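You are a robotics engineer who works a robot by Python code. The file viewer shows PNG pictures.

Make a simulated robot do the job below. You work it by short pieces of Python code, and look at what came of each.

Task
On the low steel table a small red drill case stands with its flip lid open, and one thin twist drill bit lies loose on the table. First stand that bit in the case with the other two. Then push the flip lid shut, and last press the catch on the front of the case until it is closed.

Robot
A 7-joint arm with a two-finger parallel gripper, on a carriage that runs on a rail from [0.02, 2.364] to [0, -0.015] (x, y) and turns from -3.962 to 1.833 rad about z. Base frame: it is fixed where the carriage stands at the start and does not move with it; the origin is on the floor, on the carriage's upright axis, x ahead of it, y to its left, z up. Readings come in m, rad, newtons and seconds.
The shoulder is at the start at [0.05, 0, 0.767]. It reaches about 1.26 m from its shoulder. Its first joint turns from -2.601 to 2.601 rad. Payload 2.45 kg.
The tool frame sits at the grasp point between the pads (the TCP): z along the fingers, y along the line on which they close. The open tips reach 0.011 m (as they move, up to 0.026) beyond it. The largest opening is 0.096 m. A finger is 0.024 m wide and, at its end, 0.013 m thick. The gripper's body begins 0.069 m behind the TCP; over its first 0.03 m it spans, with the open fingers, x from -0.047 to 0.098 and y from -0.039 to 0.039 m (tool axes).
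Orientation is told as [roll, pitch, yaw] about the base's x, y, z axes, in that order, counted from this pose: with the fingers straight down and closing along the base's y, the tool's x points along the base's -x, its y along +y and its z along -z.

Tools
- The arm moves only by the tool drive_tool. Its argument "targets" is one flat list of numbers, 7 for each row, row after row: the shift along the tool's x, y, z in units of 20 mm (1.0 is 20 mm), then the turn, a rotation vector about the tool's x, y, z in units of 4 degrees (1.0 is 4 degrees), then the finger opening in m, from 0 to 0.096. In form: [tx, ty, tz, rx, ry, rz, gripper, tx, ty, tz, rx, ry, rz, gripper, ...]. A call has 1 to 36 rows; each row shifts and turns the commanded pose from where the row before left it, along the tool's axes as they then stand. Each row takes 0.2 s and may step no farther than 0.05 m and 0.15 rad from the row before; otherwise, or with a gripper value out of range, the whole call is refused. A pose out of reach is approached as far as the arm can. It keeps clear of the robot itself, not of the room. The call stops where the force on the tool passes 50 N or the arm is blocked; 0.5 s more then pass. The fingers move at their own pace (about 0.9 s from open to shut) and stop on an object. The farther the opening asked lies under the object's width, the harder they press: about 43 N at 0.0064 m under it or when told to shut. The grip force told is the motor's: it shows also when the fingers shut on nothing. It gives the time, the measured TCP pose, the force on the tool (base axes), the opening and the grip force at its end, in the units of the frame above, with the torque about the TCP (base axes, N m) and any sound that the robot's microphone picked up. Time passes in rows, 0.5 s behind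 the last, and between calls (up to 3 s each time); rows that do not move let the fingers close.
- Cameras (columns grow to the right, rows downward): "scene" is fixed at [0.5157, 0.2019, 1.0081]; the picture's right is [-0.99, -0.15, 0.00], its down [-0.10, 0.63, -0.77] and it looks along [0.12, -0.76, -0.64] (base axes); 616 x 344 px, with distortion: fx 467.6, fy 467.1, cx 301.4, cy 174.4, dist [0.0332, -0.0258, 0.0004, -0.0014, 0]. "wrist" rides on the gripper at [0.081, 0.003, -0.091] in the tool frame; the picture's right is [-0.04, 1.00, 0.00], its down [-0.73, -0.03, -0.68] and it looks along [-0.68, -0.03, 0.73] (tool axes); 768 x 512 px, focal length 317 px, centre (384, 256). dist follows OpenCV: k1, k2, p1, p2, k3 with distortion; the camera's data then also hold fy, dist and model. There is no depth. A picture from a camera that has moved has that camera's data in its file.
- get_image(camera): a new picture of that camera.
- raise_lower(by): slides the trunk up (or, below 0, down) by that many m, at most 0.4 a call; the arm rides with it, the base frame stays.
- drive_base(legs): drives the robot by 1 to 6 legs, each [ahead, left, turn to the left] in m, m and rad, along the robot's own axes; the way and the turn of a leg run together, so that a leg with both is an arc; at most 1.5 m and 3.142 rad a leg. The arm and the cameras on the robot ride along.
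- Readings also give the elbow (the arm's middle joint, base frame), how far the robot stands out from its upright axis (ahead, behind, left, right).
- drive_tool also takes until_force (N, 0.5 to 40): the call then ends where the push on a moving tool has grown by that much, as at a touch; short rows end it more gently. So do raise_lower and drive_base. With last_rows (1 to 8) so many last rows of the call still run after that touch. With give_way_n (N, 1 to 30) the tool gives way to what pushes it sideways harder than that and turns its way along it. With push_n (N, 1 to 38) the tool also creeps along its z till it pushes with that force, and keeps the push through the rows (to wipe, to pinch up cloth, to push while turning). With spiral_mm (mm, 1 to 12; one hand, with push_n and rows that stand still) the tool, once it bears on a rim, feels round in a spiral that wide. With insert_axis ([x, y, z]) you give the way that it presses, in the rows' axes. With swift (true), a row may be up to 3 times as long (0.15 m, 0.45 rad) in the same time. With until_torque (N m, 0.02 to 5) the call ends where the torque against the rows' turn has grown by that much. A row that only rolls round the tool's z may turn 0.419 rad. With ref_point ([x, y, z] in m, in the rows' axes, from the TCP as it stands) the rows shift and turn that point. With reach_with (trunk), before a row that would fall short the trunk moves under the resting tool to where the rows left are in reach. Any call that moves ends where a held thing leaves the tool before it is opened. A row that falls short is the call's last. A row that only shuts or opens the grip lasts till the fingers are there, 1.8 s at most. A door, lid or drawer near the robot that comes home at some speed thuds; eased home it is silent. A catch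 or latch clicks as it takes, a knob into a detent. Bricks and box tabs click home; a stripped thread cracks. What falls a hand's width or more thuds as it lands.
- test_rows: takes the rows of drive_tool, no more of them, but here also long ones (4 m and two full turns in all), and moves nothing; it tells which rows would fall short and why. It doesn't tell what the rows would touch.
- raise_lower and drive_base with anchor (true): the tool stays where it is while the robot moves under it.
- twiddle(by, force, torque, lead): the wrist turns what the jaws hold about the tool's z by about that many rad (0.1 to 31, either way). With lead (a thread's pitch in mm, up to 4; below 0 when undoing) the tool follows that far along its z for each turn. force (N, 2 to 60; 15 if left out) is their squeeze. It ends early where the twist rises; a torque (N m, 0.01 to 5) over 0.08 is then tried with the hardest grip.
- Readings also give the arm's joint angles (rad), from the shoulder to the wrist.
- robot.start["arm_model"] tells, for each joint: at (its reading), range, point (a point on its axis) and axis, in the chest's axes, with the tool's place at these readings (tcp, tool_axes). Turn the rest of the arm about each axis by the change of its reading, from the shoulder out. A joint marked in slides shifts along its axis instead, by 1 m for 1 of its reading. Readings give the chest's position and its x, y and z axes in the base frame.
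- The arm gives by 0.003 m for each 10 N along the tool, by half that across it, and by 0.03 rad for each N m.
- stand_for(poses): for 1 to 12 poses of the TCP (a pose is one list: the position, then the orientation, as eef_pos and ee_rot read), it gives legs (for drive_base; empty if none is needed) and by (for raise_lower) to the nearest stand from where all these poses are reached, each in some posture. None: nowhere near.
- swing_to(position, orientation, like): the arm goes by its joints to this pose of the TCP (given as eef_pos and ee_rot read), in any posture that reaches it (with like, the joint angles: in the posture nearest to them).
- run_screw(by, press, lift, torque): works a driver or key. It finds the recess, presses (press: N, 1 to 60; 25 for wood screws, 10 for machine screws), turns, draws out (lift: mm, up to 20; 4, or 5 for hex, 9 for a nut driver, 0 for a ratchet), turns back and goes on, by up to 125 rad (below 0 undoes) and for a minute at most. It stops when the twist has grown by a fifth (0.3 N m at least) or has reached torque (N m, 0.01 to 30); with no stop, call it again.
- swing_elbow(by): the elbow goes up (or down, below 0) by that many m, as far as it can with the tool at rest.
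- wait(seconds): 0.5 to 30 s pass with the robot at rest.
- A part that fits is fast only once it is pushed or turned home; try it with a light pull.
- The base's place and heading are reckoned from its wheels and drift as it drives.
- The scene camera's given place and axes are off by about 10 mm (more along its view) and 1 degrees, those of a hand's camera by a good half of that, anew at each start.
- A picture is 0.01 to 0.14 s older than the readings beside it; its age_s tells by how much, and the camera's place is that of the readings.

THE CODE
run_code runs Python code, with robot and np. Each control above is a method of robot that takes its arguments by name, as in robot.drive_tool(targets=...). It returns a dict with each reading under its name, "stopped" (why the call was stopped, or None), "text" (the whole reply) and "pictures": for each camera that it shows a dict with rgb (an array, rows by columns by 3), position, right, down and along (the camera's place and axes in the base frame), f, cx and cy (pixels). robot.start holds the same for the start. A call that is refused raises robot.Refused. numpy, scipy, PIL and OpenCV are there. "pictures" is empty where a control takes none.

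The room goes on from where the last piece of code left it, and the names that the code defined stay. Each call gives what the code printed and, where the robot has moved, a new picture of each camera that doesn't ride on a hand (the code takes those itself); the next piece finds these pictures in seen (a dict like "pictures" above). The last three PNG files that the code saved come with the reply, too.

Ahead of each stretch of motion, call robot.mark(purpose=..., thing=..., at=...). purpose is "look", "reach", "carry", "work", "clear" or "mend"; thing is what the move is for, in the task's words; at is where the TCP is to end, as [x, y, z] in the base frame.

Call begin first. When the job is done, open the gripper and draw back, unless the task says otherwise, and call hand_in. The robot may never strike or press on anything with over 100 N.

Request:
begin()

```text
The code runs in /workdir/runs/start0.
clock: 0.0
eef_pos: [0.2952, -0.5496, 0.5758]
ee_rot: [-0.001, -0.001, -0.001]
ft_force: [-0.3, 0.8, 1.0]
torque: [-0.05, 0.01, -0.04]
opening: 0.096
gripper_force: 0.1
joint angles: [1.152, 1.614, 0.072, 0.072, 0.0, -1.613, -1.152]
elbow: [0.2536, -0.4549, 0.7884]
trunk travel left (down, up): [-0.272, 0.438]
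robot x, y, heading: [-0.0014, -0.0011, 0.005]
stands out: [0.344, 0.219, 2.576, 0.619]
chest position: [0.0013, -0.0003, 0.7683]
chest axes: [[1.0, 0.0, 0.0], [0.0, 1.0, 0.0], [0.0, 0.0, 1.0]]
at 0 s; pictures: scene
```

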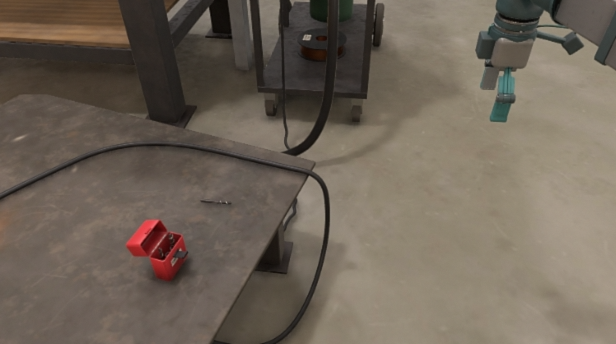

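```python
import numpy as np, cv2
from PIL import Image
s=robot.start
for k,v in s.items():
    if k!='pictures': print(k, v)
for c,p in s['pictures'].items():
    print(c,{k:v for k,v in p.items() if k!='rgb'})
w=robot.get_image(camera='wrist')
print(w.keys()); print(w['text'])
p=w['pictures']['wrist']; print({k:v for k,v in p.items() if k!='rgb'})
Image.fromarray(p['rgb']).save('w0.png')
sc=s['pictures']['scene']['rgb']
Image.fromarray(sc[170:300,100:260]).resize((1280,1040),Image.BICUBIC).save('s0.png')
```

```text
stopped None
text clock: 0.0
eef_pos: [0.2952, -0.5496, 0.5758]
ee_rot: [-0.001, -0.001, -0.001]
ft_force: [-0.3, 0.8, 1.0]
torque: [-0.05, 0.01, -0.04]
opening: 0.096
gripper_force: 0.1
joint angles: [1.152, 1.614, 0.072, 0.072, 0.0, -1.613, -1.152]
elbow: [0.2536, -0.4549, 0.7884]
trunk travel left (down, up): [-0.272, 0.438]
robot x, y, heading: [-0.0014, -0.0011, 0.005]
stands out: [0.344, 0.219, 2.576, 0.619]
chest position: [0.0013, -0.0003, 0.7683]
chest axes: [[1.0, 0.0, 0.0], [0.0, 1.0, 0.0], [0.0, 0.0, 1.0]]
clock 0.0
eef_pos [0.2952, -0.5496, 0.5758]
ee_rot [-0.001, -0.001, -0.001]
ft_force [-0.3, 0.8, 1.0]
torque [-0.05, 0.01, -0.04]
opening 0.096
gripper_force 0.1
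joint angles [1.152, 1.614, 0.072, 0.072, 0.0, -1.613, -1.152]
elbow [0.2536, -0.4549, 0.7884]
trunk travel left (down, up) [-0.272, 0.438]
robot x, y, heading [-0.0014, -0.0011, 0.005]
stands out [0.344, 0.219, 2.576, 0.619]
chest position [0.0013, -0.0003, 0.7683]
chest axes [[1.0, 0.0, 0.0], [0.0, 1.0, 0.0], [0.0, 0.0, 1.0]]
arm_model {'at': [1.15122, 1.6146, 0.07103, 0.07103, -0.00052, -1.61338, -1.15139], 'range': [[-2.56563, 2.56563], [0.66323, 2.40855], [0.0, 0.29671], [0.0, 0.29671], [-2.86234, 2.86234], [-2.00713, 2.00713], [-3.00197, 3.00197]], 'point': [[0.05, 0.0, -0.13], [0.05, 0.0, 0.0], [0.2173, -0.375, 0.018], [0.2543, -0.458, 0.022], [0.2543, -0.458, 0.022], [0.295, -0.5492, 0.0264], [0.295, -0.5493, -0.0386]], 'axis': [[0.0, 0.0, -1.0], [-0.9132, -0.4074, 0.0], [0.407, -0.9124, 0.0438], [0.407, -0.9124, 0.0438], [0.407, -0.9124, 0.0438], [-0.9132, -0.4074, 0.0004], [0.0001, -0.0014, -1.0]], 'slides': [False, False, True, True, False, False, False], 'tcp': [0.2951, -0.5495, -0.1902], 'tool_axes': [[-1.0, -0.0003, -0.0001], [-0.0003, 1.0, -0.0014], [0.0001, -0.0014, -1.0]]}
scene {'position': array([0.5157, 0.2019, 1.0081]), 'right': array([-0.9887, -0.1501,  0.    ]), 'down': array([-0.0954,  0.6283, -0.7721]), 'along': array([ 0.1159, -0.7634, -0.6355]), 'f': 467.6, 'cx': 301.4, 'cy': 174.4, 'fy': 467.1, 'dist': array([ 0.0332, -0.0258,  0.0004, -0.0014,  0.    ]), 'model': 'radial', 'age_s': 0.095}
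wrist {'position': array([ 0.2143, -0.5446,  0.6684]), 'right': array([ 3.910e-02,  9.992e-01, -3.000e-04]), 'down': array([ 0.7334, -0.0285,  0.6792]), 'along': array([ 0.6787, -0.0267, -0.7339]), 'f': 316.8, 'cx': 384.0, 'cy': 256.0, 'age_s': 0.087}
dict_keys(['stopped', 'text', 'taken', 'pictures'])
taken
{'position': array([ 0.2143, -0.5446,  0.6684]), 'right': array([ 3.910e-02,  9.992e-01, -3.000e-04]), 'down': array([ 0.7334, -0.0285,  0.6792]), 'along': array([ 0.6787, -0.0267, -0.7339]), 'f': 316.8, 'cx': 384.0, 'cy': 256.0, 'age_s': 0.087}
at 0 s; pictures: w0.png, s0.png
```

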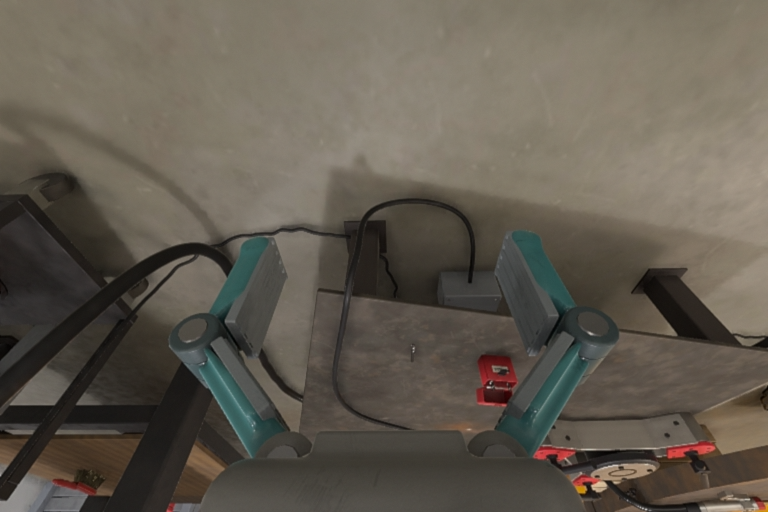

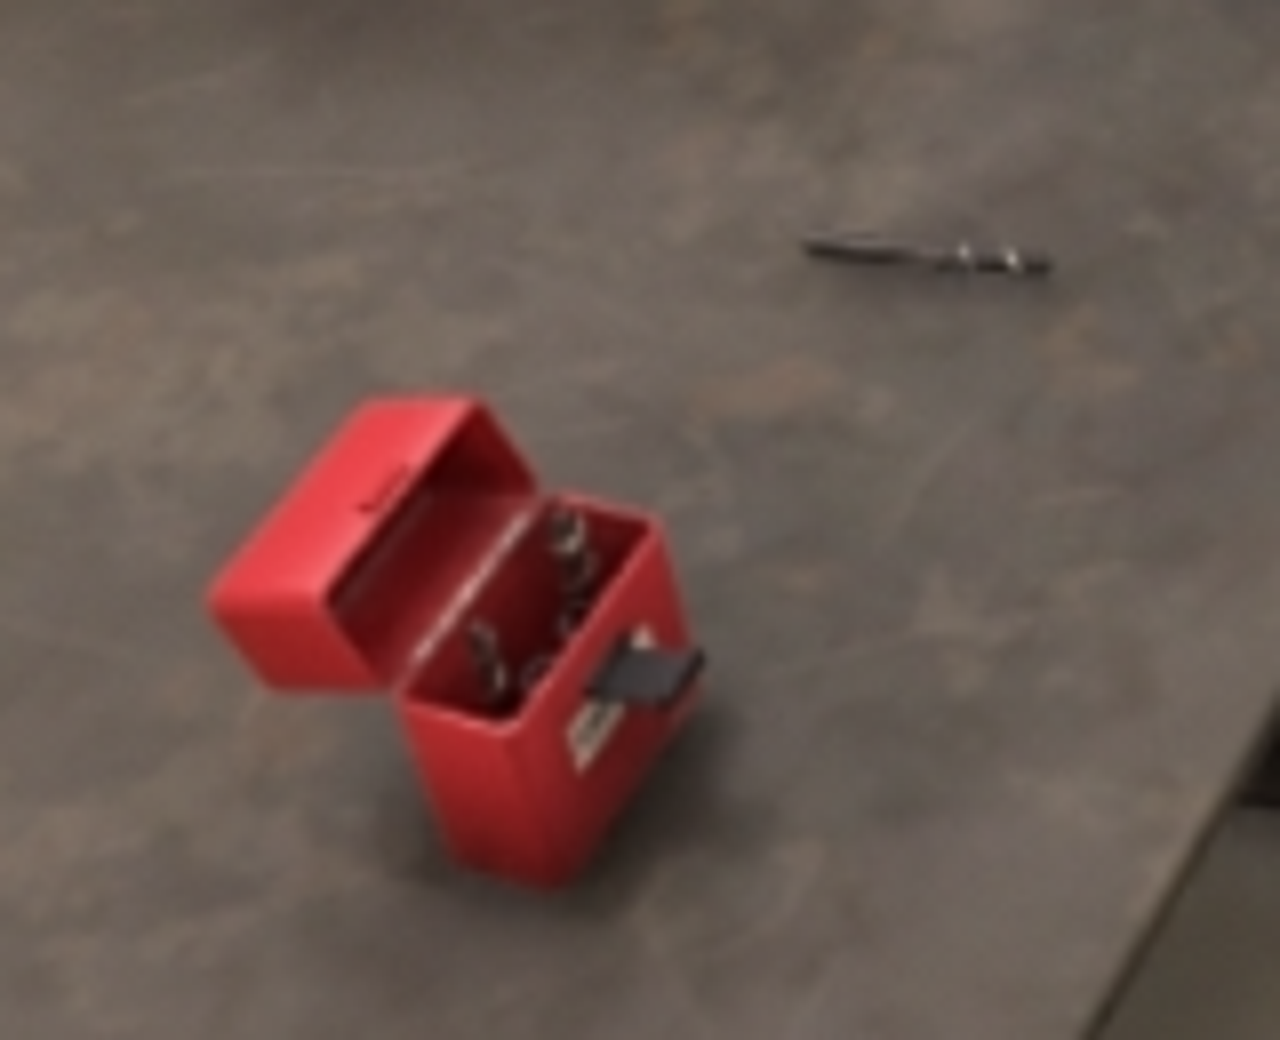

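```python
from scipy.spatial.transform import Rotation as Rot
W0=p; S0=s['pictures']['scene']
def ray(p,u,v):
    fy=p.get('fy',p['f'])
    if 'dist' in p:
        K=np.array([[p['f'],0,p['cx']],[0,fy,p['cy']],[0,0,1]])
        x,y=cv2.undistortPoints(np.array([[[u,v]]],float),K,np.array(p['dist']))[0,0]
    else: x,y=(u-p['cx'])/p['f'],(v-p['cy'])/fy
    d=x*np.array(p['right'])+y*np.array(p['down'])+np.array(p['along'])
    return np.array(p['position']),d/np.linalg.norm(d)
def proj(p,X):
    d=np.array(X)-p['position']; z=d@p['along']; x=d@p['right']/z; y=d@p['down']/z
    if 'dist' in p:
        k1,k2,p1,p2,k3=p['dist']; r2=x*x+y*y; g=1+k1*r2+k2*r2*r2
        x,y=x*g+2*p1*x*y+p2*(r2+2*x*x), y*g+p1*(r2+2*y*y)+2*p2*x*y
    return np.array([p['cx']+p['f']*x,p['cy']+p.get('fy',p['f'])*y])
def tri(*obs):
    A=np.zeros((3,3));b=np.zeros(3);rs=[ray(*o) for o in obs]
    for o,d in rs:
        M=np.eye(3)-np.outer(d,d);A+=M;b+=M@o
    X=np.linalg.solve(A,b)
    return X,[float(np.linalg.norm(np.cross(X-o,d))) for o,d in rs]
def onz(p,u,v,z):
    o,d=ray(p,u,v); return o+d*(z-o[2])/d[2]
def crop(p,u0,v0,u1,v1,name,k=None,grid=10,gamma=1.0):
    a=p['rgb'][v0:v1,u0:u1]
    if k is None: k=int(min(1300/(u1-u0),1100/(v1-v0)))
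    if gamma!=1: a=(255*(a/255.)**gamma).astype(np.uint8)
    im=cv2.resize(a,None,fx=k,fy=k,interpolation=cv2.INTER_CUBIC)
    if grid:
        for u in range((u0//grid+1)*grid,u1,grid):
            x=int((u-u0+.5)*k); cv2.line(im,(x,0),(x,10),(255,255,0),1); cv2.putText(im,str(u),(x-14,24),0,.45,(255,255,0),1)
        for v in range((v0//grid+1)*grid,v1,grid):
            y=int((v-v0+.5)*k); cv2.line(im,(0,y),(10,y),(255,255,0),1); cv2.putText(im,str(v),(12,y+5),0,.45,(255,255,0),1)
    Image.fromarray(im).save(name); print(name,'u0,v0,k',u0,v0,k)
    return im
np.set_printoptions(precision=4,suppress=True)
crop(W0,395,325,535,425,'w0.png')
print('table corner',tri((W0,318,290),(S0,316,161)))
print('bit',tri((W0,413,345),(S0,231,203)),tri((W0,412.5,361),(S0,200.5,200.6)))
```

```text
w0.png u0,v0,k 395 325 9
table corner (array([ 0.6117, -0.6721,  0.322 ]), [0.0037030494467475534, 0.003703049446747457])
bit (array([ 0.7775, -0.5073,  0.3217]), [0.0023583710089406782, 0.0023583710089405702]) (array([ 0.8454, -0.5069,  0.3194]), [0.0020061586400984027, 0.0020061586400987328])
at 0 s; pictures: w0.png
```

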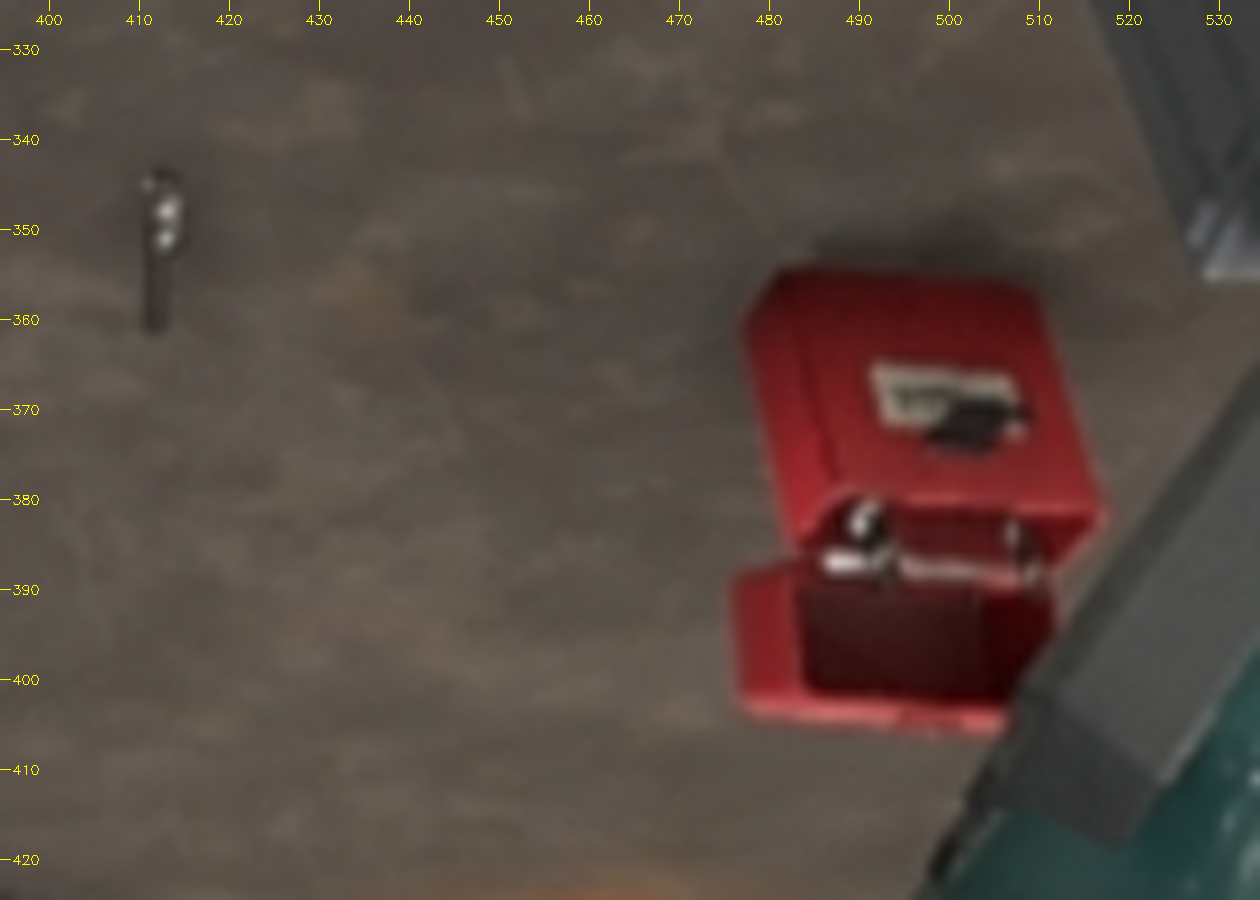

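```python
def sp(x,y): return (S0,100+x/8-.5,170+y/8-.5)
pts={'front top -y':((W0,488,379.5),sp(657,518)),
'front top +y':((W0,517,381.5),sp(505,728)),
'back top -y':((W0,483.5,386),sp(545,495)),
'back top +y':((W0,511,388.5),sp(398,697)),
'front bot +y':((W0,509.5,356.5),sp(560,893)),
'lid rim front -y':((W0,483.5,402),sp(478,398)),
'lid top front -y':((W0,477,403.5),sp(365,402)),
'catch tip -y':((W0,501,369),sp(703,652)),
'catch tip +y':((W0,509,370),sp(665,705)),
'big bit tip':((W0,492,390),sp(562,512)),
'small bit tip':((W0,509.5,390.5),sp(478,622)),
}
for k,v in pts.items(): print(k,tri(*v))
print('edge',onz(S0,316,161,.32),onz(S0,213,343,.32),onz(W0,318,290,.32),onz(W0,767,349,.32))
print('cable',[onz(S0,u,v,.325) for u,v in [(0,196),(80,158),(150,145),(250,158),(310,172)]])
```

```text
front top -y (array([ 0.8269, -0.3607,  0.3715]), [0.002988476573693683, 0.0029884765736934984])
front top +y (array([ 0.8403, -0.2991,  0.3691]), [0.0043258417369882885, 0.004325841736988122])
back top -y (array([ 0.8555, -0.3645,  0.3712]), [0.0031798007486494016, 0.0031798007486494493])
back top +y (array([ 0.8674, -0.3047,  0.37  ]), [0.005383853525892316, 0.005383853525892265])
front bot +y (array([ 0.8381, -0.2982,  0.3143]), [0.005353921609360856, 0.005353921609361009])
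lid rim front -y (array([ 0.868 , -0.3683,  0.3978]), [0.003459499472081966, 0.0034594994720822856])
lid top front -y (array([ 0.9   , -0.3737,  0.3871]), [0.003959632433383055, 0.003959632433383248])
catch tip -y (array([ 0.8093, -0.3348,  0.3583]), [0.0038566696516684736, 0.0038566696516685616])
catch tip +y (array([ 0.8125, -0.3185,  0.3588]), [0.004152712385108942, 0.004152712385109084])
big bit tip (array([ 0.8448, -0.3515,  0.3829]), [0.004819766966105322, 0.0048197669661053455])
small bit tip (array([ 0.8503, -0.316 ,  0.3829]), [0.003963972466897777, 0.003963972466897853])
edge [ 0.6142 -0.68    0.32  ] [ 0.7173 -0.1824  0.32  ] [ 0.6093 -0.67    0.32  ] [0.8274 0.2194 0.32  ]
cable [array([ 1.2707, -0.4491,  0.325 ]), array([ 1.1709, -0.6006,  0.325 ]), array([ 1.0283, -0.6759,  0.325 ]), array([ 0.7715, -0.6615,  0.325 ]), array([ 0.6219, -0.6303,  0.325 ])]
at 0 s; pictures: none, as the robot has not moved
```

```python
crop(W0,160,220,320,380,'a.png')
crop(W0,480,220,640,380,'b.png')
crop(S0,460,0,616,135,'c.png')
```

```text
a.png u0,v0,k 160 220 6
b.png u0,v0,k 480 220 6
c.png u0,v0,k 460 0 8
at 0 s; pictures: a.png, b.png, c.png
```

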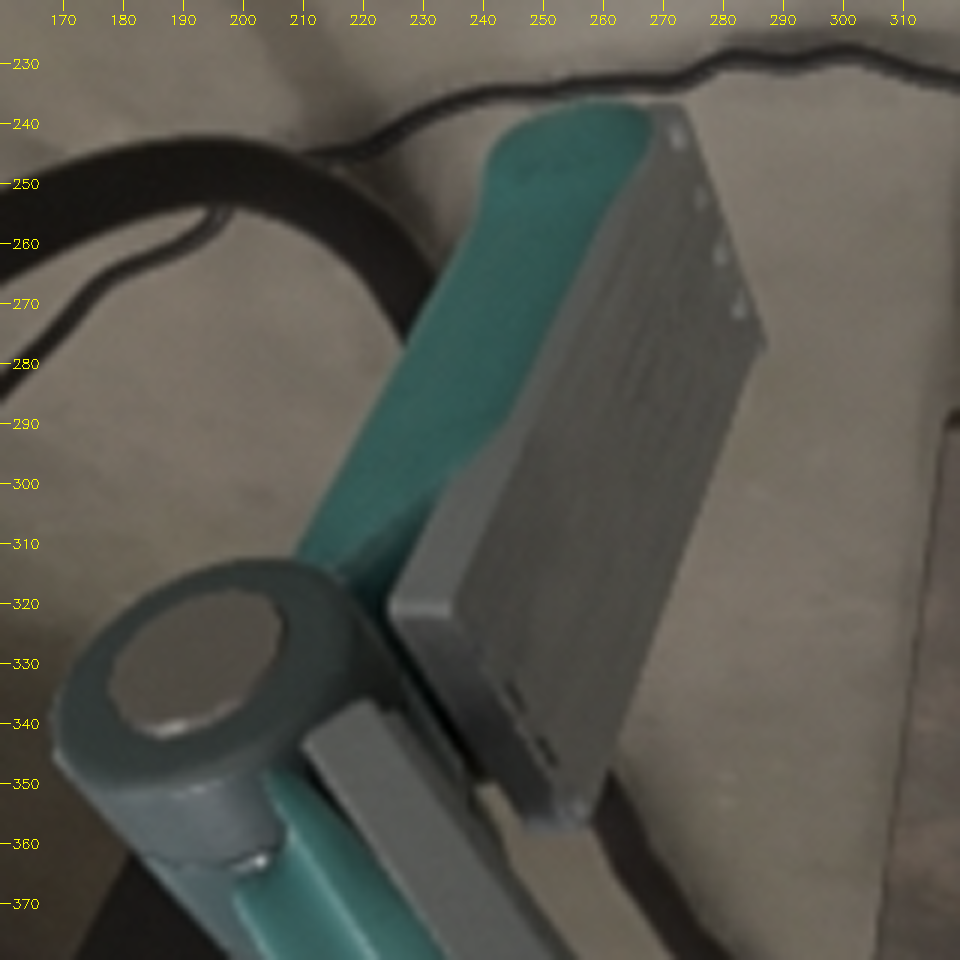

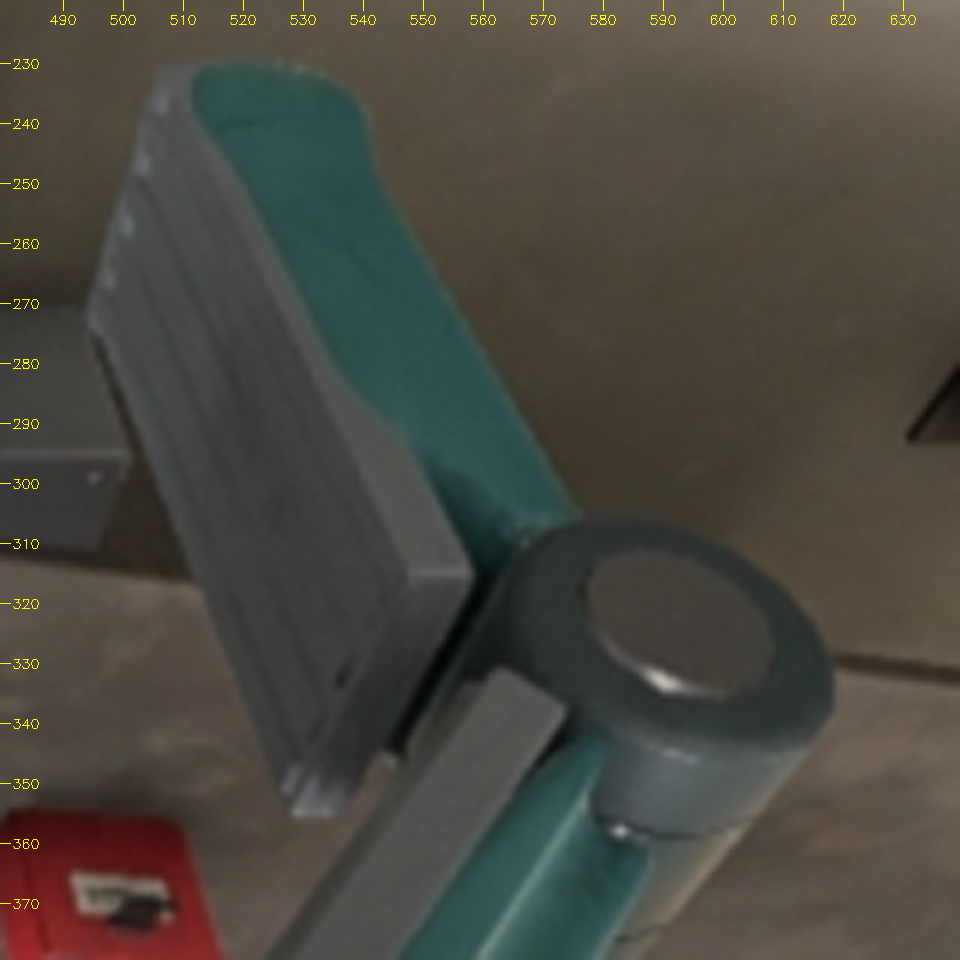

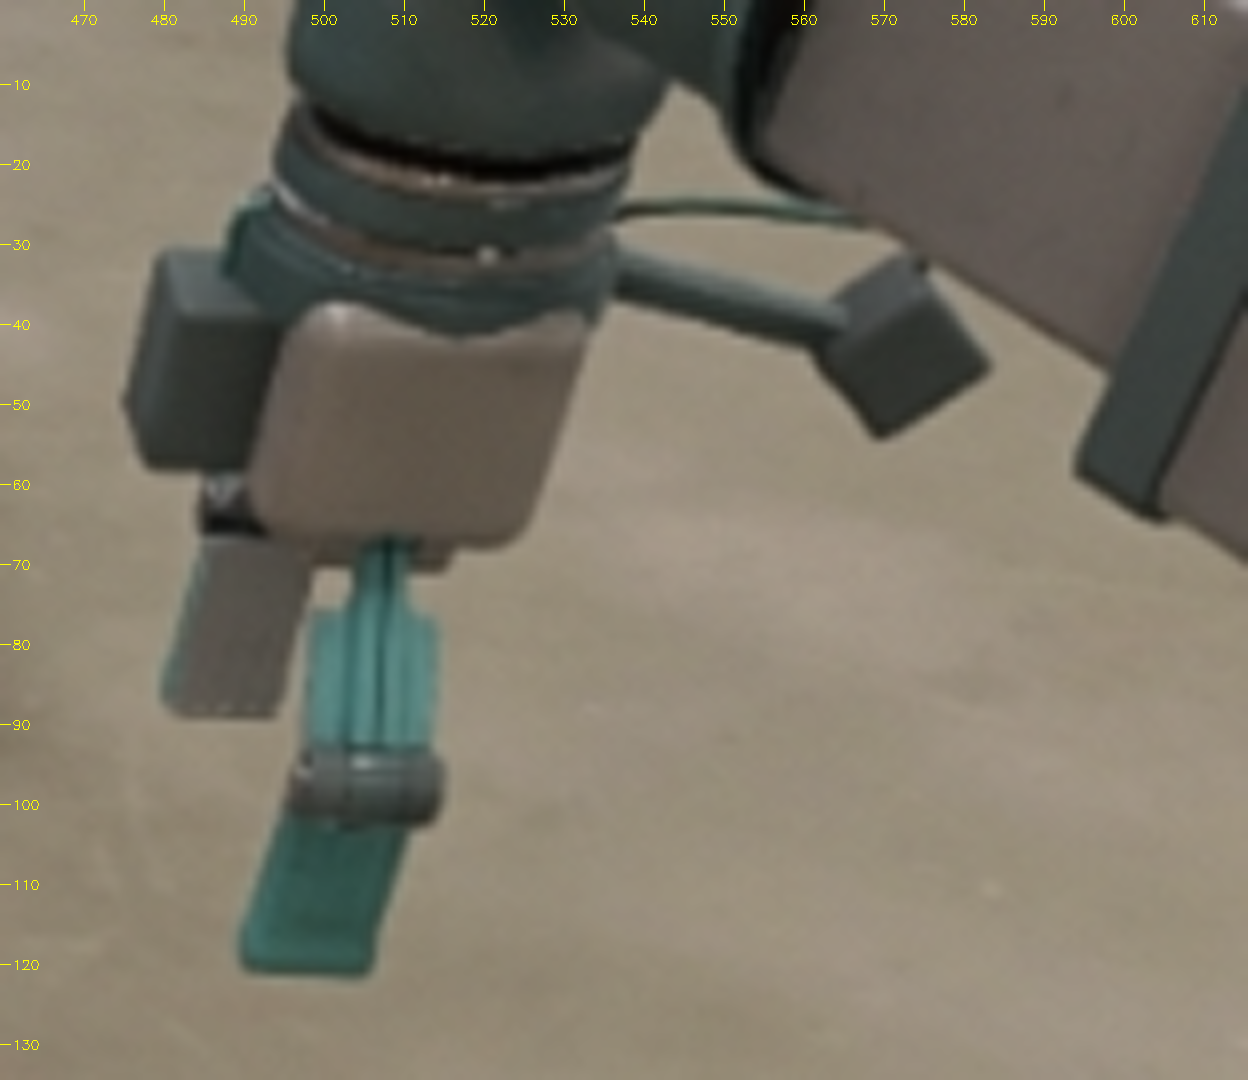

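```python
from scipy.spatial.transform import Slerp
from scipy.interpolate import CubicSpline, PchipInterpolator
R0=np.diag([-1.,1,-1])
def Rof(e): return Rot.from_euler('xyz',e).as_matrix()@R0
def Eof(R): return Rot.from_matrix(R@R0.T).as_euler('xyz')
def pose(r): return np.array(r['eef_pos']),Rof(r['ee_rot'])
def rows_from(P,R,poses):
    out=[]
    for p_,R_,g in poses:
        out+=list(R.T@(p_-P)/.02)+list(np.degrees(Rot.from_matrix(R.T@R_).as_rotvec())/4)+[g]
        P,R=p_,R_
    return [float(x) for x in out]
def ease(n):
    t=np.arange(1,n+1)/n; return t*t*(3-2*t)
def line(P,R,g,P1,R1,g1,n):
    rv=Rot.from_matrix(R.T@R1).as_rotvec()
    return [(P+(np.array(P1)-P)*t,R@Rot.from_rotvec(rv*t).as_matrix(),g+(g1-g)*t) for t in ease(n)]
LOG=[]
def snap(r):
    w=robot.get_image(camera='wrist')['pictures']['wrist']; sc=robot.get_image(camera='scene')['pictures']['scene']
    LOG.append(dict(r={k:v for k,v in r.items() if k!='pictures'},w=w,s=sc)); print('LOG',len(LOG)-1); print(r['text']); return w,sc
LOG.append(dict(r={k:v for k,v in s.items() if k!='pictures'},w=W0,s=S0))
P,R=pose(s)
P1=np.array([0.86,-0.35,0.455]);R1=Rof([0,0,0])
rows=rows_from(P,R,line(P,R,.096,P1,R1,.096,20))
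print(robot.test_rows(targets=rows)['text'])
robot.mark(purpose='look',thing='empty socket in the drill case, on the way to the bit',at=P1.tolist())
r=robot.drive_tool(targets=rows)
CP,CR=P1,R1
W1,S1=snap(r)
Image.fromarray(W1['rgb']).save('a.png')
print(proj(W1,[.848,-.332,.37]))
crop(W1,330,60,500,260,'b.png',gamma=.7)
```

```text
every row is in reach
LOG 1
clock: 4.7
eef_pos: [0.8598, -0.3484, 0.4568]
ee_rot: [-0.001, -0.001, -0.001]
ft_force: [0.0, 0.2, 0.1]
torque: [0.02, -0.01, -0.01]
opening: 0.096
gripper_force: 0.1
joint angles: [0.407, 1.464, 0.213, 0.213, -0.002, -1.464, -0.407]
elbow: [0.7699, -0.3099, 0.6832]
joints allow a turn about the tool's z of: [3.316, -2.443]
trunk travel left (down, up): [-0.272, 0.438]
robot x, y, heading: [-0.0014, -0.0011, 0.005]
stands out: [0.909, 0.218, 2.576, 0.419]
chest position: [0.0013, -0.0003, 0.7683]
chest axes: [[1.0, 0.0, 0.0], [0.0, 1.0, 0.0], [0.0, 0.0, 1.0]]
[415.8438 130.9627]
b.png u0,v0,k 330 60 5
at 5 s; pictures: scene, a.png, b.png
```

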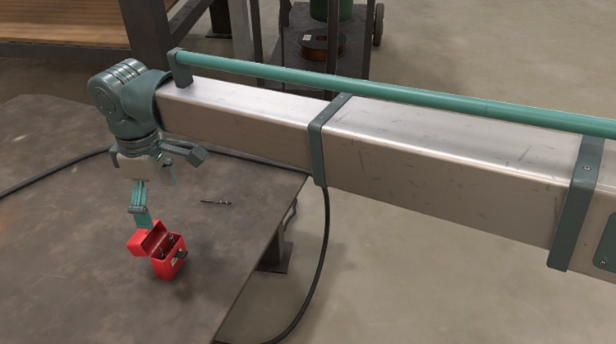

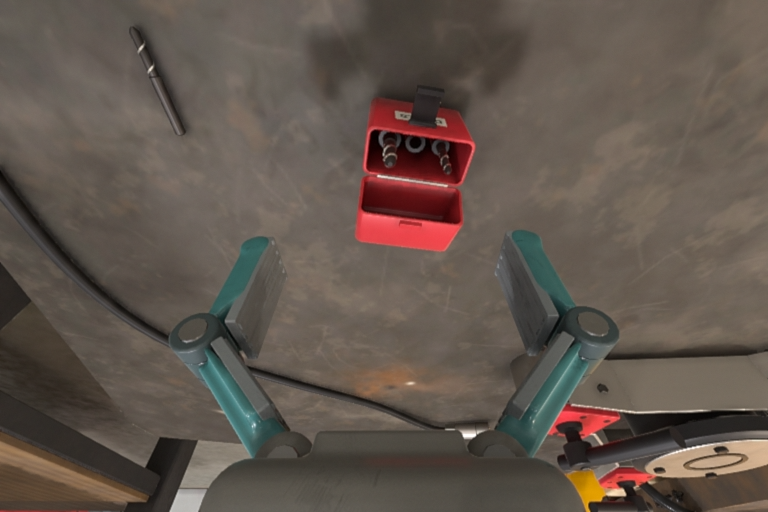

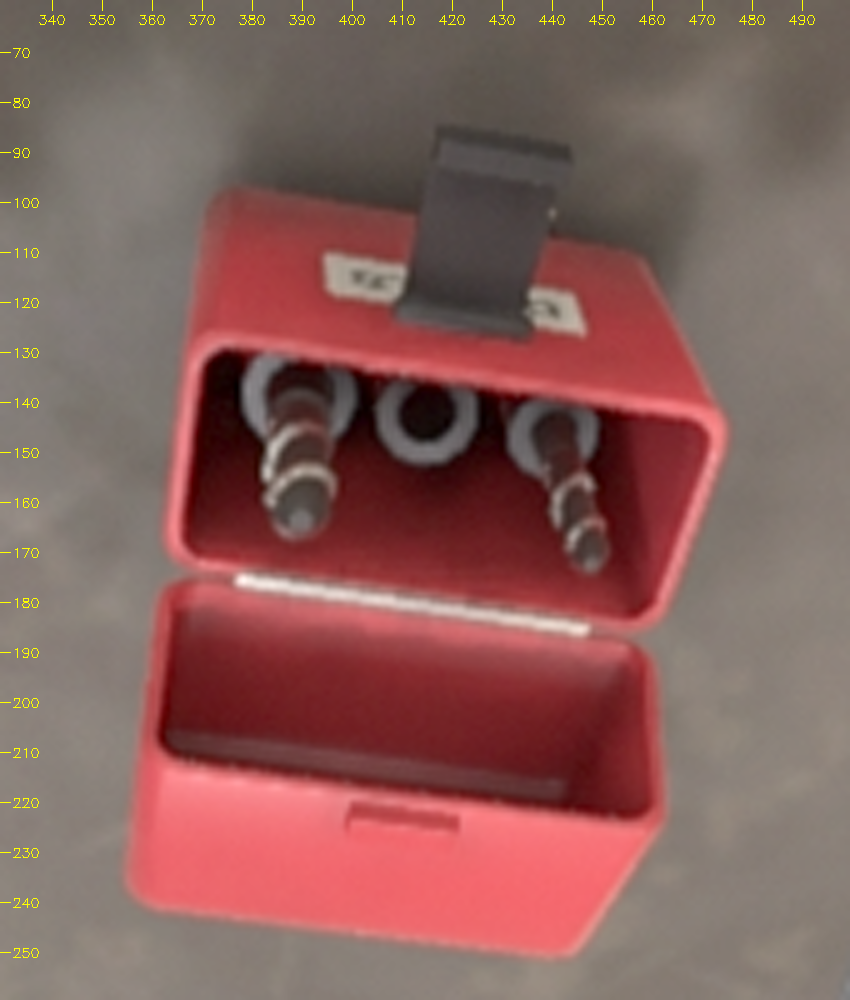

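```python
print({k:v for k,v in W1.items() if k!='rgb'})
print(W1['position']-W0['position'],P1-P)
print(repr(W1['position'].tolist()),r['pictures'].keys())
for i in range(3):
    q=robot.get_image(camera='wrist')['pictures']['wrist']; print(q['position'],q['along'],q['right'])
def avg(cam,n=8):
    qs=[robot.get_image(camera=cam)['pictures'][cam] for i in range(n)]
    q=dict(qs[-1]); a=np.array([x['rgb'] for x in qs],float); print('noise',a.std(0).mean()); q['rgb']=np.round(a.mean(0)).astype(np.uint8); return q
W1=avg('wrist');LOG[1]['w']=W1
S1=avg('scene');LOG[1]['s']=S1
crop(W1,355,80,485,195,'a.png',gamma=.7)
crop(W1,110,15,210,145,'b.png',gamma=.7)
crop(S1,120,185,240,290,'c.png',gamma=.7)
```

```text
{'position': array([ 0.7782, -0.3466,  0.5482]), 'right': array([ 0.0396,  0.9992, -0.0029]), 'down': array([ 0.7337, -0.0272,  0.6789]), 'along': array([ 0.6783, -0.0291, -0.7343]), 'f': 316.8, 'cx': 384.0, 'cy': 256.0, 'age_s': 0.091}
[ 0.5639  0.198  -0.1202] [ 0.5648  0.1996 -0.1208]
[0.7782, -0.3466, 0.5482] dict_keys([])
[ 0.7782 -0.3466  0.5482] [ 0.6783 -0.0291 -0.7343] [ 0.0396  0.9992 -0.0029]
[ 0.7782 -0.3466  0.5482] [ 0.6783 -0.0291 -0.7343] [ 0.0396  0.9992 -0.0029]
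[ 0.7782 -0.3466  0.5482] [ 0.6783 -0.0291 -0.7343] [ 0.0396  0.9992 -0.0029]
noise 4.139030879395182
noise 0.6917224956241651
a.png u0,v0,k 355 80 9
b.png u0,v0,k 110 15 8
c.png u0,v0,k 120 185 10
at 5 s; pictures: a.png, b.png, c.png
```

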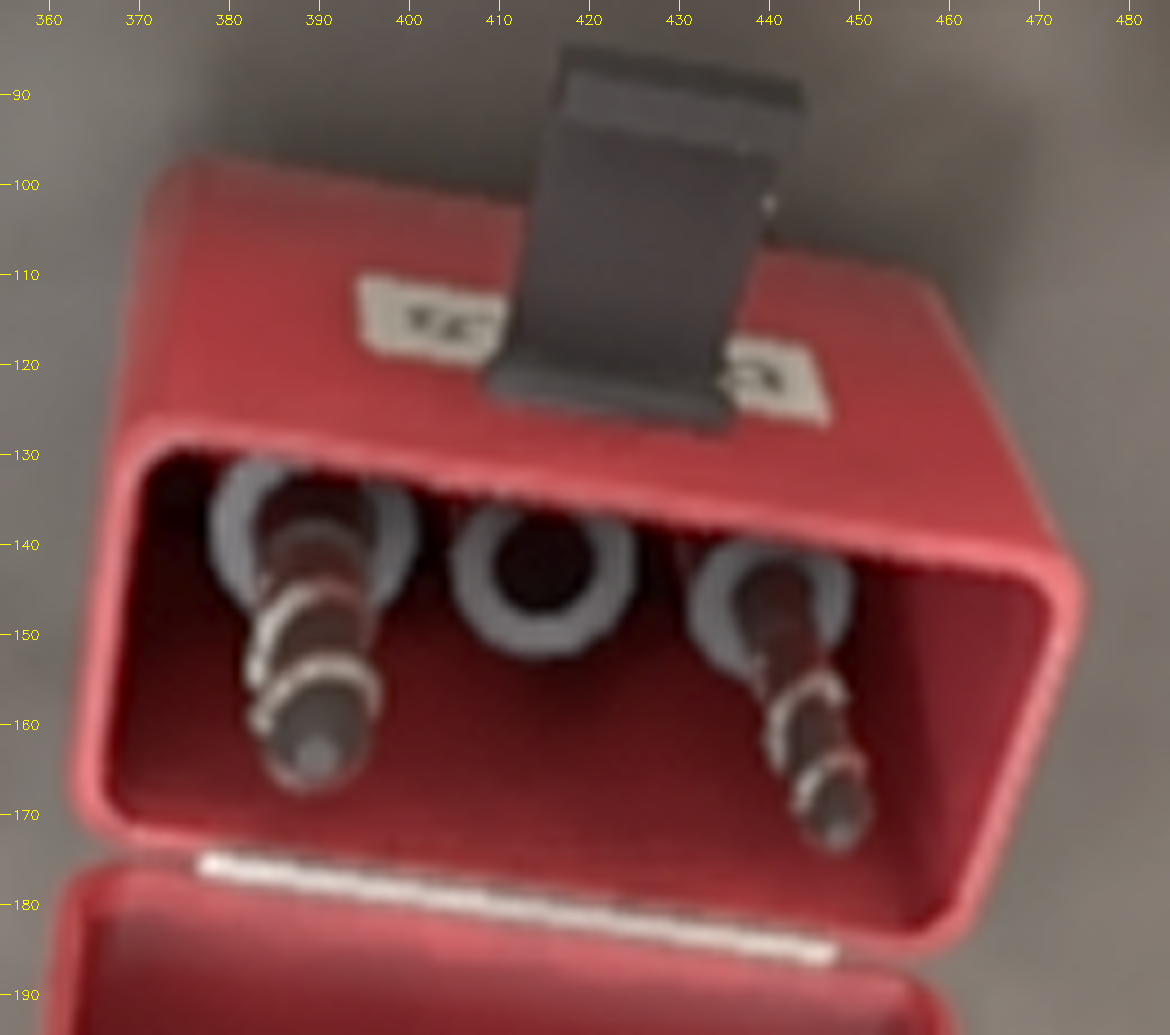

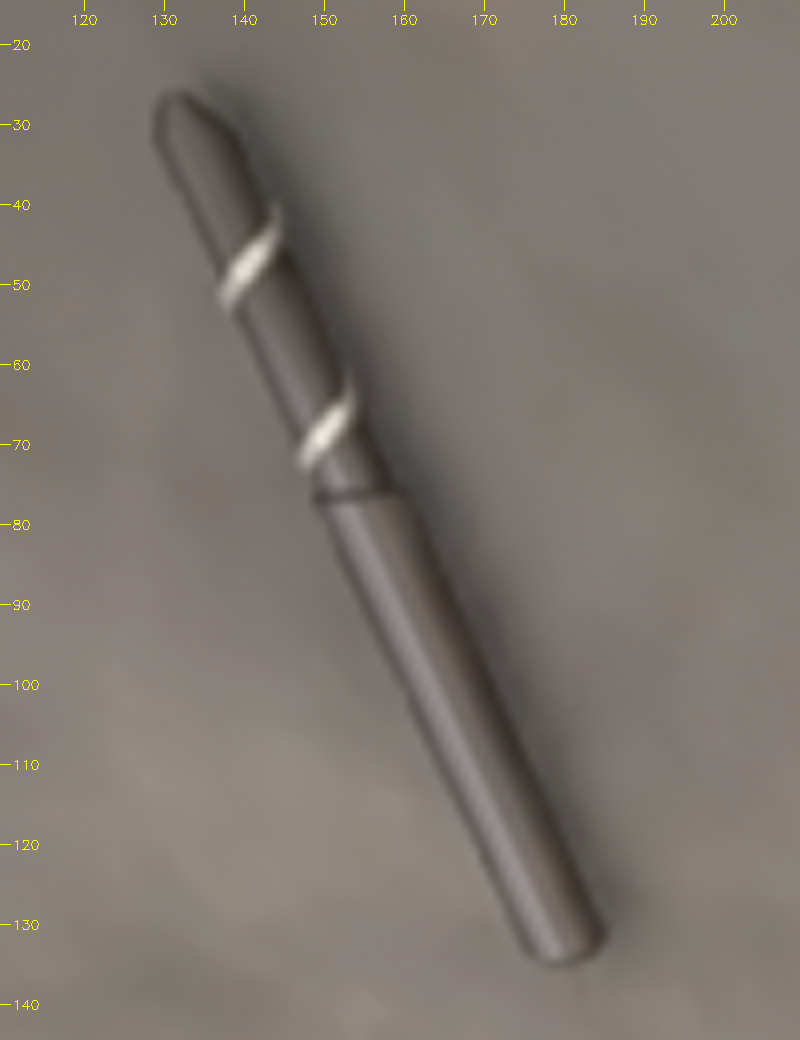

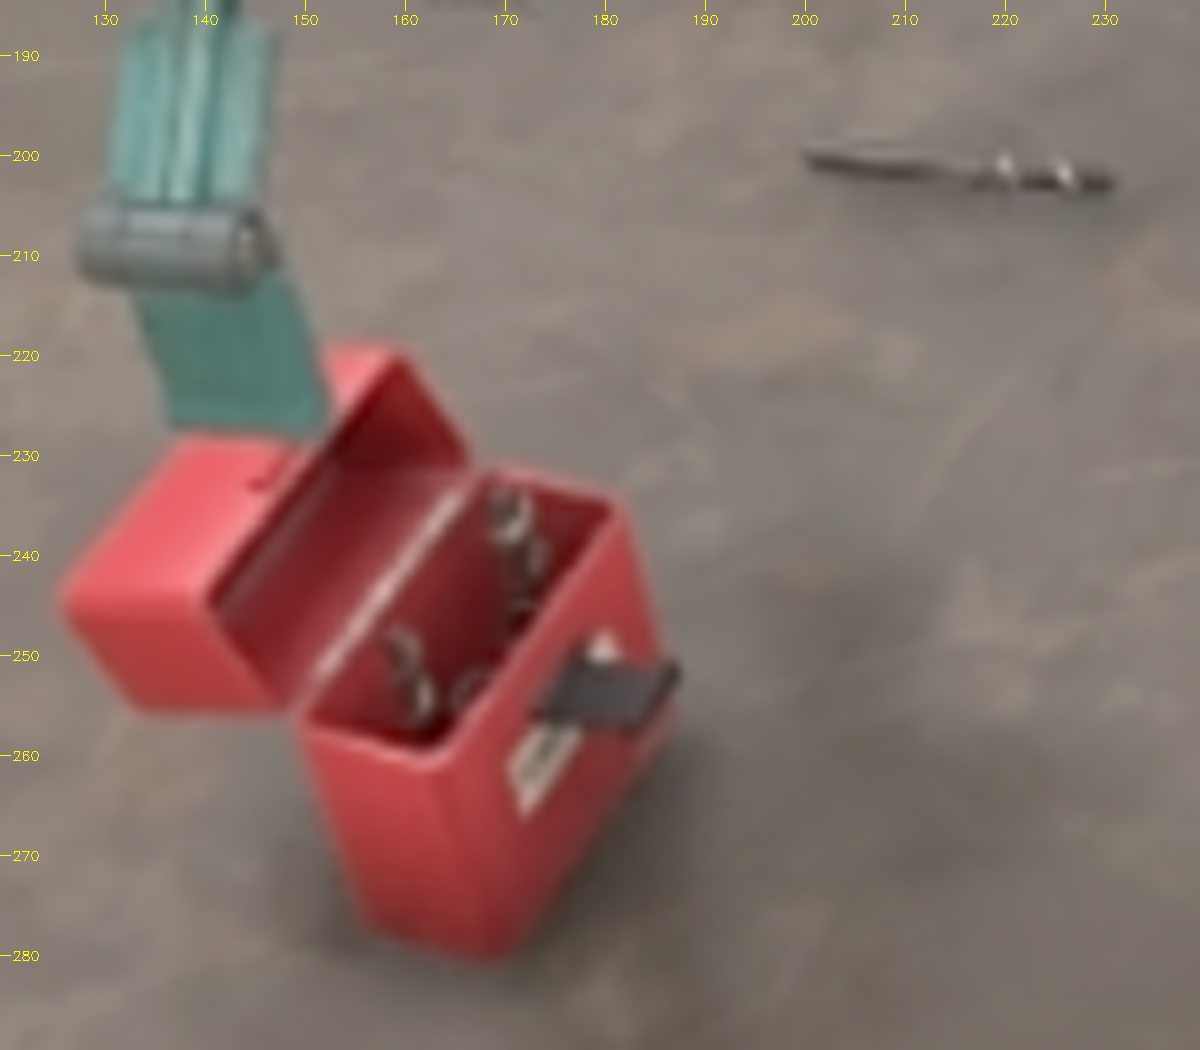

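```python
from scipy.optimize import least_squares
def camT(L):
    P,R=pose(L['r']);w=L['w']
    return R.T@(w['position']-P), R.T@np.array([w['right'],w['down'],w['along']]).T
for L in LOG: print(camT(L))
t0=np.array([.081,.003,-.091]);Rc0=Rot.from_matrix([camT(L)[1] for L in LOG]).mean().as_matrix()
def mk(t,Rm,base=W0):
    q=dict(base);q.update(position=np.array(t),right=Rm[:,0],down=Rm[:,1],along=Rm[:,2]);return q
padpx=[(1,-1,0,273.5,237),(-1,-1,0,287.5,277),(1,-1,1,234.5,320.5),(-1,-1,1,257.5,357),(1,1,0,505.5,231.5),(-1,1,0,494,273.5),(1,1,1,548,315),(-1,1,1,528,354.5)]
def res(x):
    c=mk(t0+x[:3],Rot.from_rotvec(x[3:6]).as_matrix()@Rc0)
    o=[]
    for sx,sy,b,u,v in padpx: o+=list(proj(c,[sx*x[6],sy*x[7],x[8+b]])-[u+.5,v+.5])
    return np.r_[o,x[:3]/.004,x[3:6]/.01,(x[6]-.0115)/.001,(x[7]-.048)/.0005,(x[8]-.011)/.0005]
f=least_squares(res,[0,0,0,0,0,0,.012,.048,.011,-.03],x_scale=.001);print(f.x,f.fun)
print('tip',tri((W1,131,27),(W0,412.5,343.8)),tri((W1,131,27),(S0,231.3,202.7)))
print('shank',tri((W1,180,132.5),(W0,411.8,360.5)),tri((W1,180,132.5),(S0,200.3,200)))
print('bigtip',tri((W1,389.5,163.5),(W0,492,390)),tri((W1,389.5,163.5),(S0,169.7,234)))
print('smalltip',tri((W1,448,171.5),(W0,509.5,390.5)),tri((W1,448,171.5),(S0,159,247.5)))
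print('socket',tri((W1,415,142.3),(S0,167.8,253.9)))
```

```text
(array([ 0.0808,  0.0048, -0.0927]), array([[-0.0381, -0.7341, -0.678 ],
       [ 0.9992, -0.0284, -0.0253],
       [-0.0007, -0.6784,  0.7346]]))
(array([ 0.0815,  0.0016, -0.0915]), array([[-0.0386, -0.7344, -0.6776],
       [ 0.9992, -0.0271, -0.0277],
       [ 0.0019, -0.6781,  0.735 ]]))
[ 0.009  -0.0015 -0.0005  0.0055  0.0243 -0.0029  0.0114  0.0477  0.011
 -0.0309] [-1.0693  0.0146 -1.8395 -0.8342  1.6229 -0.6589  0.2984  1.8911  1.613
 -0.0815  1.883  -1.5911 -1.373  -0.2338 -1.1232  0.9618  2.2414 -0.3874
 -0.1174  0.548   2.4341 -0.2936 -0.129  -0.5428  0.0147]
tip (array([ 0.8016, -0.5074,  0.3059]), [0.0007198459130414507, 0.0007198459130413823]) (array([ 0.7939, -0.5245,  0.2927]), [0.011840797850872348, 0.011840797850872428])
shank (array([ 0.8673, -0.5075,  0.3073]), [0.0008988960570343359, 0.0008988960570342017]) (array([ 0.8482, -0.4915,  0.3324]), [0.009355894061577674, 0.009355894061577625])
bigtip (array([ 0.863 , -0.3482,  0.3789]), [0.0009872146538140217, 0.0009872146538141746]) (array([ 0.8502, -0.3475,  0.3836]), [0.008980590228704515, 0.008980590228704677])
smalltip (array([ 0.869 , -0.3127,  0.3783]), [0.0005358717676221787, 0.0005358717676222524]) (array([ 0.8571, -0.3148,  0.3825]), [0.008656135911168128, 0.008656135911168107])
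socket (array([ 0.855 , -0.3313,  0.3457]), [0.00909314581706663, 0.00909314581706654])
at 5 s; pictures: none, as the robot has not moved
```

```python
CMD={0:(np.array([0.2952,-0.5492,0.5765]),Rof([0,0,0])),1:(P1,R1)}
def bestpose(i):
    L=LOG[i];P,R=pose(L['r']);w=L['w']
    R2=np.array([w['right'],w['down'],w['along']]).T@Rc0.T
    Rm=Rot.from_matrix([R,R2]).mean().as_matrix(); P2=w['position']-Rot.from_matrix(R2).as_matrix()@t0
    return (P+P2)/2,Rm
# pixel convention: array indices; principal point taken as index cx-0.5
OBS={ 'bit_tip':{1:(131,27),0:(412.5,343.8),'s':(231.3,202.7)},
'bit_end':{1:(180,132.5),0:(411.8,360.5),'s':(200.3,200)},
'bigtip':{1:(389.5,163.5),0:(492,390),'s':(169.7,234)},
'smalltip':{1:(448,171.5),0:(509.5,390.5),'s':(159,247.5)},
'socket':{1:(415,142.3),'s':(167.8,253.9)},
'corner':{0:(318,290),'s':(316,161)},
'labA':{1:(394.2,110),0:(491.3,365),'s':(180.5,247.5)},
'labB':{1:(444.3,118),0:(507,366.3),'s':(172,266)},
'labC':{1:(447,126.8),0:(508.7,373.2),'s':(170.3,261)},
'labD':{1:(395,118.5),0:(493,371.8)},
'hingeA':{1:(376.6,175.3),0:(486,386.8),'s':(165.7,233.3)},
'hingeB':{1:(447.3,185.5),'s':(151.3,252.3)},
}
TOOLOBS=[(0,(-.0115,-.048,.011),(481.5,89.2)),(0,(.0115,-.048,.011),(494.3,89.2)),(0,(0,.056,.011),(497.7,120.7)),(1,(0,.056,.011),(144.3,227))]
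PL=[] # plane matches (viewA,uvA,viewB,uvB)
def cams(x,views):
    tc=t0+x[:3];Rc=Rot.from_rotvec(x[3:6]).as_matrix()@Rc0
    C={'t':mk(tc,Rc)};TP={}
    C['s']=mk(S0['position']+x[6:9],Rot.from_rotvec(x[9:12]).as_matrix()@Rot.from_matrix(np.array([S0['right'],S0['down'],S0['along']]).T).as_matrix(),S0)
    for k,i in enumerate(views):
        P,R=BP[i];e=x[13+6*k:19+6*k];P=P+e[:3];R=Rot.from_rotvec(e[3:]).as_matrix()@R
        C[i]=mk(P+R@tc,R@Rc);TP[i]=(P,R)
    for c in C.values(): c['cx']-=.5;c['cy']-=.5
    return C,TP
def onzv(p,uv,z):
    uv=np.array(uv,float);fy=p.get('fy',p['f'])
    if 'dist' in p:
        K=np.array([[p['f'],0,p['cx']],[0,fy,p['cy']],[0,0,1]]);xy=cv2.undistortPoints(uv[:,None],K,np.array(p['dist']))[:,0]
    else: xy=(uv-[p['cx'],p['cy']])/p['f']
    d=xy[:,:1]*p['right']+xy[:,1:]*p['down']+p['along'];return p['position']+d*((z-p['position'][2])/d[:,2:])
def BA(views,verbose=True):
    global BP,C,TP,PT,H,XB
    BP={i:bestpose(i) for i in views};names=list(OBS);n0=13+6*len(views)
    x0=np.zeros(n0);x0[12]=.315;C,TP=cams(x0,views)
    x0=np.r_[x0,np.ravel([tri(*[(C[v],*uv) for v,uv in OBS[n].items()])[0] for n in names]),.0115,.048,.011,-.031]
    def res(x):
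        C,TP=cams(x,views);o=[x[:3]/.005,x[3:6]/.01,x[6:9]/.012,x[9:12]/.017]
        for k in range(len(views)): o+=[x[13+6*k:16+6*k]/.0005,x[16+6*k:19+6*k]/.001]
        for j,n in enumerate(names):
            for v,uv in OBS[n].items(): o.append((proj(C[v],x[n0+3*j:n0+3*j+3])-uv)/.5)
        for v,X,uv in TOOLOBS: o.append((proj(C['s'],TP[v][0]+TP[v][1]@X)-uv)/1.)
        for sx,sy,b,u,v in padpx: o.append((proj(C['t'],[sx*x[-4],sy*x[-3],x[-2+b]])-[u,v])/1.5)
        o.append((x[-4:-1]-[.0115,.048,.011])/[.001,.0005,.0007])
        for a,ua,b,ub in PL: o.append(((proj(C[b],onzv(C[a],ua,x[12])).T-ub)/.6).ravel())
        o.append(EXTRA(x,C,TP))
        return np.concatenate(o)
    f=least_squares(res,x0,x_scale=.001,loss='soft_l1',f_scale=1.5);x=f.x;XB=x
    C,TP=cams(x,views);H=x[12];PT={n:x[n0+3*j:n0+3*j+3] for j,n in enumerate(names)}
    sd=np.sqrt(np.diag(np.linalg.inv(f.jac.T@f.jac)))
    if verbose:
        print('rms',np.sqrt(np.mean(f.fun**2)),'wrist',x[:6],sd[:6],'\nscene',x[6:12],'H',H,sd[12],'pad',x[-4:])
        for k,i in enumerate(views): print(i,x[13+6*k:19+6*k],TP[i][0])
        for j,n in enumerate(names): print(n,PT[n],sd[n0+3*j:n0+3*j+3],{v:np.round(proj(C[v],PT[n])-uv,1).tolist() for v,uv in OBS[n].items()})
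EXTRA=lambda x,C,TP:np.zeros(0)
BA([0,1])
def img(v): return (S0 if v=='s' else LOG[v]['w'])['rgb']
def ortho(v,z,x0=.62,x1=1.15,y0=-.65,y1=-.05,st=.001):
    X,Y=np.meshgrid(np.arange(x0,x1,st),np.arange(y0,y1,st),indexing='ij');Pw=np.stack([X,Y,X*0+z],-1)
    uv=proj(C[v],Pw.reshape(-1,3)).T.reshape(*X.shape,2).astype(np.float32)
    uv[((Pw-C[v]['position'])@C[v]['along'])<.02]=-100
    return cv2.remap(img(v),uv[...,0],uv[...,1],cv2.INTER_CUBIC),uv,Pw
Image.fromarray(np.hstack([ortho(v,PT['bit_end'][2]-.003)[0] for v in (0,1,'s')])).save('a.png')
```

```text
Traceback (most recent call last):
  File "code8", line 63, in <module>
    BA([0,1])
    ~~^^^^^^^
  File "code8", line 57, in BA
    sd=np.sqrt(np.diag(np.linalg.inv(f.jac.T@f.jac)))
                       ~~~~~~~~~~~~~^^^^^^^^^^^^^^^
numpy.linalg.LinAlgError: Singular matrix
at 5 s; pictures: none, as the robot has not moved
```

```python
EXTRA=lambda x,C,TP:np.array([(x[12]-.315)/.02])
BA([0,1])
def img(v): return (S0 if v=='s' else LOG[v]['w'])['rgb']
def ortho(v,z,x0=.62,x1=1.15,y0=-.65,y1=-.05,st=.001):
    X,Y=np.meshgrid(np.arange(x0,x1,st),np.arange(y0,y1,st),indexing='ij');Pw=np.stack([X,Y,X*0+z],-1)
    uv=proj(C[v],Pw.reshape(-1,3)).T.reshape(*X.shape,2).astype(np.float32)
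    uv[((Pw-C[v]['position'])@C[v]['along'])<.02]=-100
    return cv2.remap(img(v),uv[...,0].copy(),uv[...,1].copy(),cv2.INTER_CUBIC),uv,Pw
Image.fromarray(np.hstack([ortho(v,PT['bit_end'][2]-.003)[0] for v in (0,1,'s')])).save('a.png')
```

```text
rms 0.943103298600507 wrist [ 0.0112 -0.0012  0.0009  0.0071  0.0055 -0.0011] [0.001  0.0004 0.0013 0.0041 0.0026 0.0017] 
scene [ 0.0042 -0.0037  0.0021  0.0186 -0.0161 -0.0094] H 0.3150000000000001 0.02 pad [ 0.0116  0.0481  0.011  -0.0306]
0 [ 0.     -0.      0.0001 -0.0001 -0.0002  0.    ] [ 0.2953 -0.5486  0.5767]
1 [-0.      0.     -0.0001  0.0001  0.     -0.0001] [ 0.8595 -0.3491  0.457 ]
bit_tip [ 0.7898 -0.5114  0.3012] [0.0013 0.0013 0.0018] {1: [-0.0, -0.1], 0: [-0.0, -0.2], 's': [-0.8, -0.2]}
bit_end [ 0.8569 -0.5114  0.3019] [0.0014 0.0013 0.002 ] {1: [0.1, 0.1], 0: [-0.0, -0.1], 's': [0.4, -0.3]}
bigtip [ 0.8547 -0.3486  0.3699] [0.0014 0.0008 0.0021] {1: [-0.1, -0.0], 0: [0.9, -0.7], 's': [-0.3, -0.5]}
smalltip [ 0.8608 -0.3133  0.3703] [0.0013 0.0008 0.0019] {1: [-0.1, -0.0], 0: [0.2, 0.2], 's': [-0.0, 0.2]}
socket [ 0.8581 -0.3309  0.3325] [0.0014 0.0009 0.0023] {1: [0.0, 0.1], 's': [0.4, 0.1]}
corner [ 0.6208 -0.6817  0.2969] [0.002  0.0016 0.0023] {0: [-0.1, 0.2], 's': [0.1, 0.4]}
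labA [ 0.838  -0.3449  0.3272] [0.0014 0.0009 0.0028] {1: [-0.1, 0.1], 0: [-0.0, 0.9], 's': [1.1, 3.6]}
labB [ 0.8451 -0.3108  0.3247] [0.0013 0.0009 0.002 ] {1: [0.2, -0.0], 0: [-0.5, -0.0], 's': [-0.1, -0.2]}
labC [ 0.8455 -0.3109  0.3395] [0.0013 0.0009 0.002 ] {1: [0.2, -0.0], 0: [-0.4, -0.3], 's': [-0.2, -0.4]}
labD [ 0.8389 -0.3445  0.3401] [0.0013 0.0009 0.0022] {1: [0.0, -0.0], 0: [-0.1, 0.0]}
hingeA [ 0.8681 -0.3574  0.3588] [0.0014 0.0008 0.002 ] {1: [-0.2, -0.1], 0: [0.2, 0.2], 's': [-0.4, 0.2]}
hingeB [ 0.877  -0.3105  0.359 ] [0.0014 0.0009 0.002 ] {1: [0.0, -0.1], 's': [-0.2, -0.1]}
at 5 s; pictures: a.png
```

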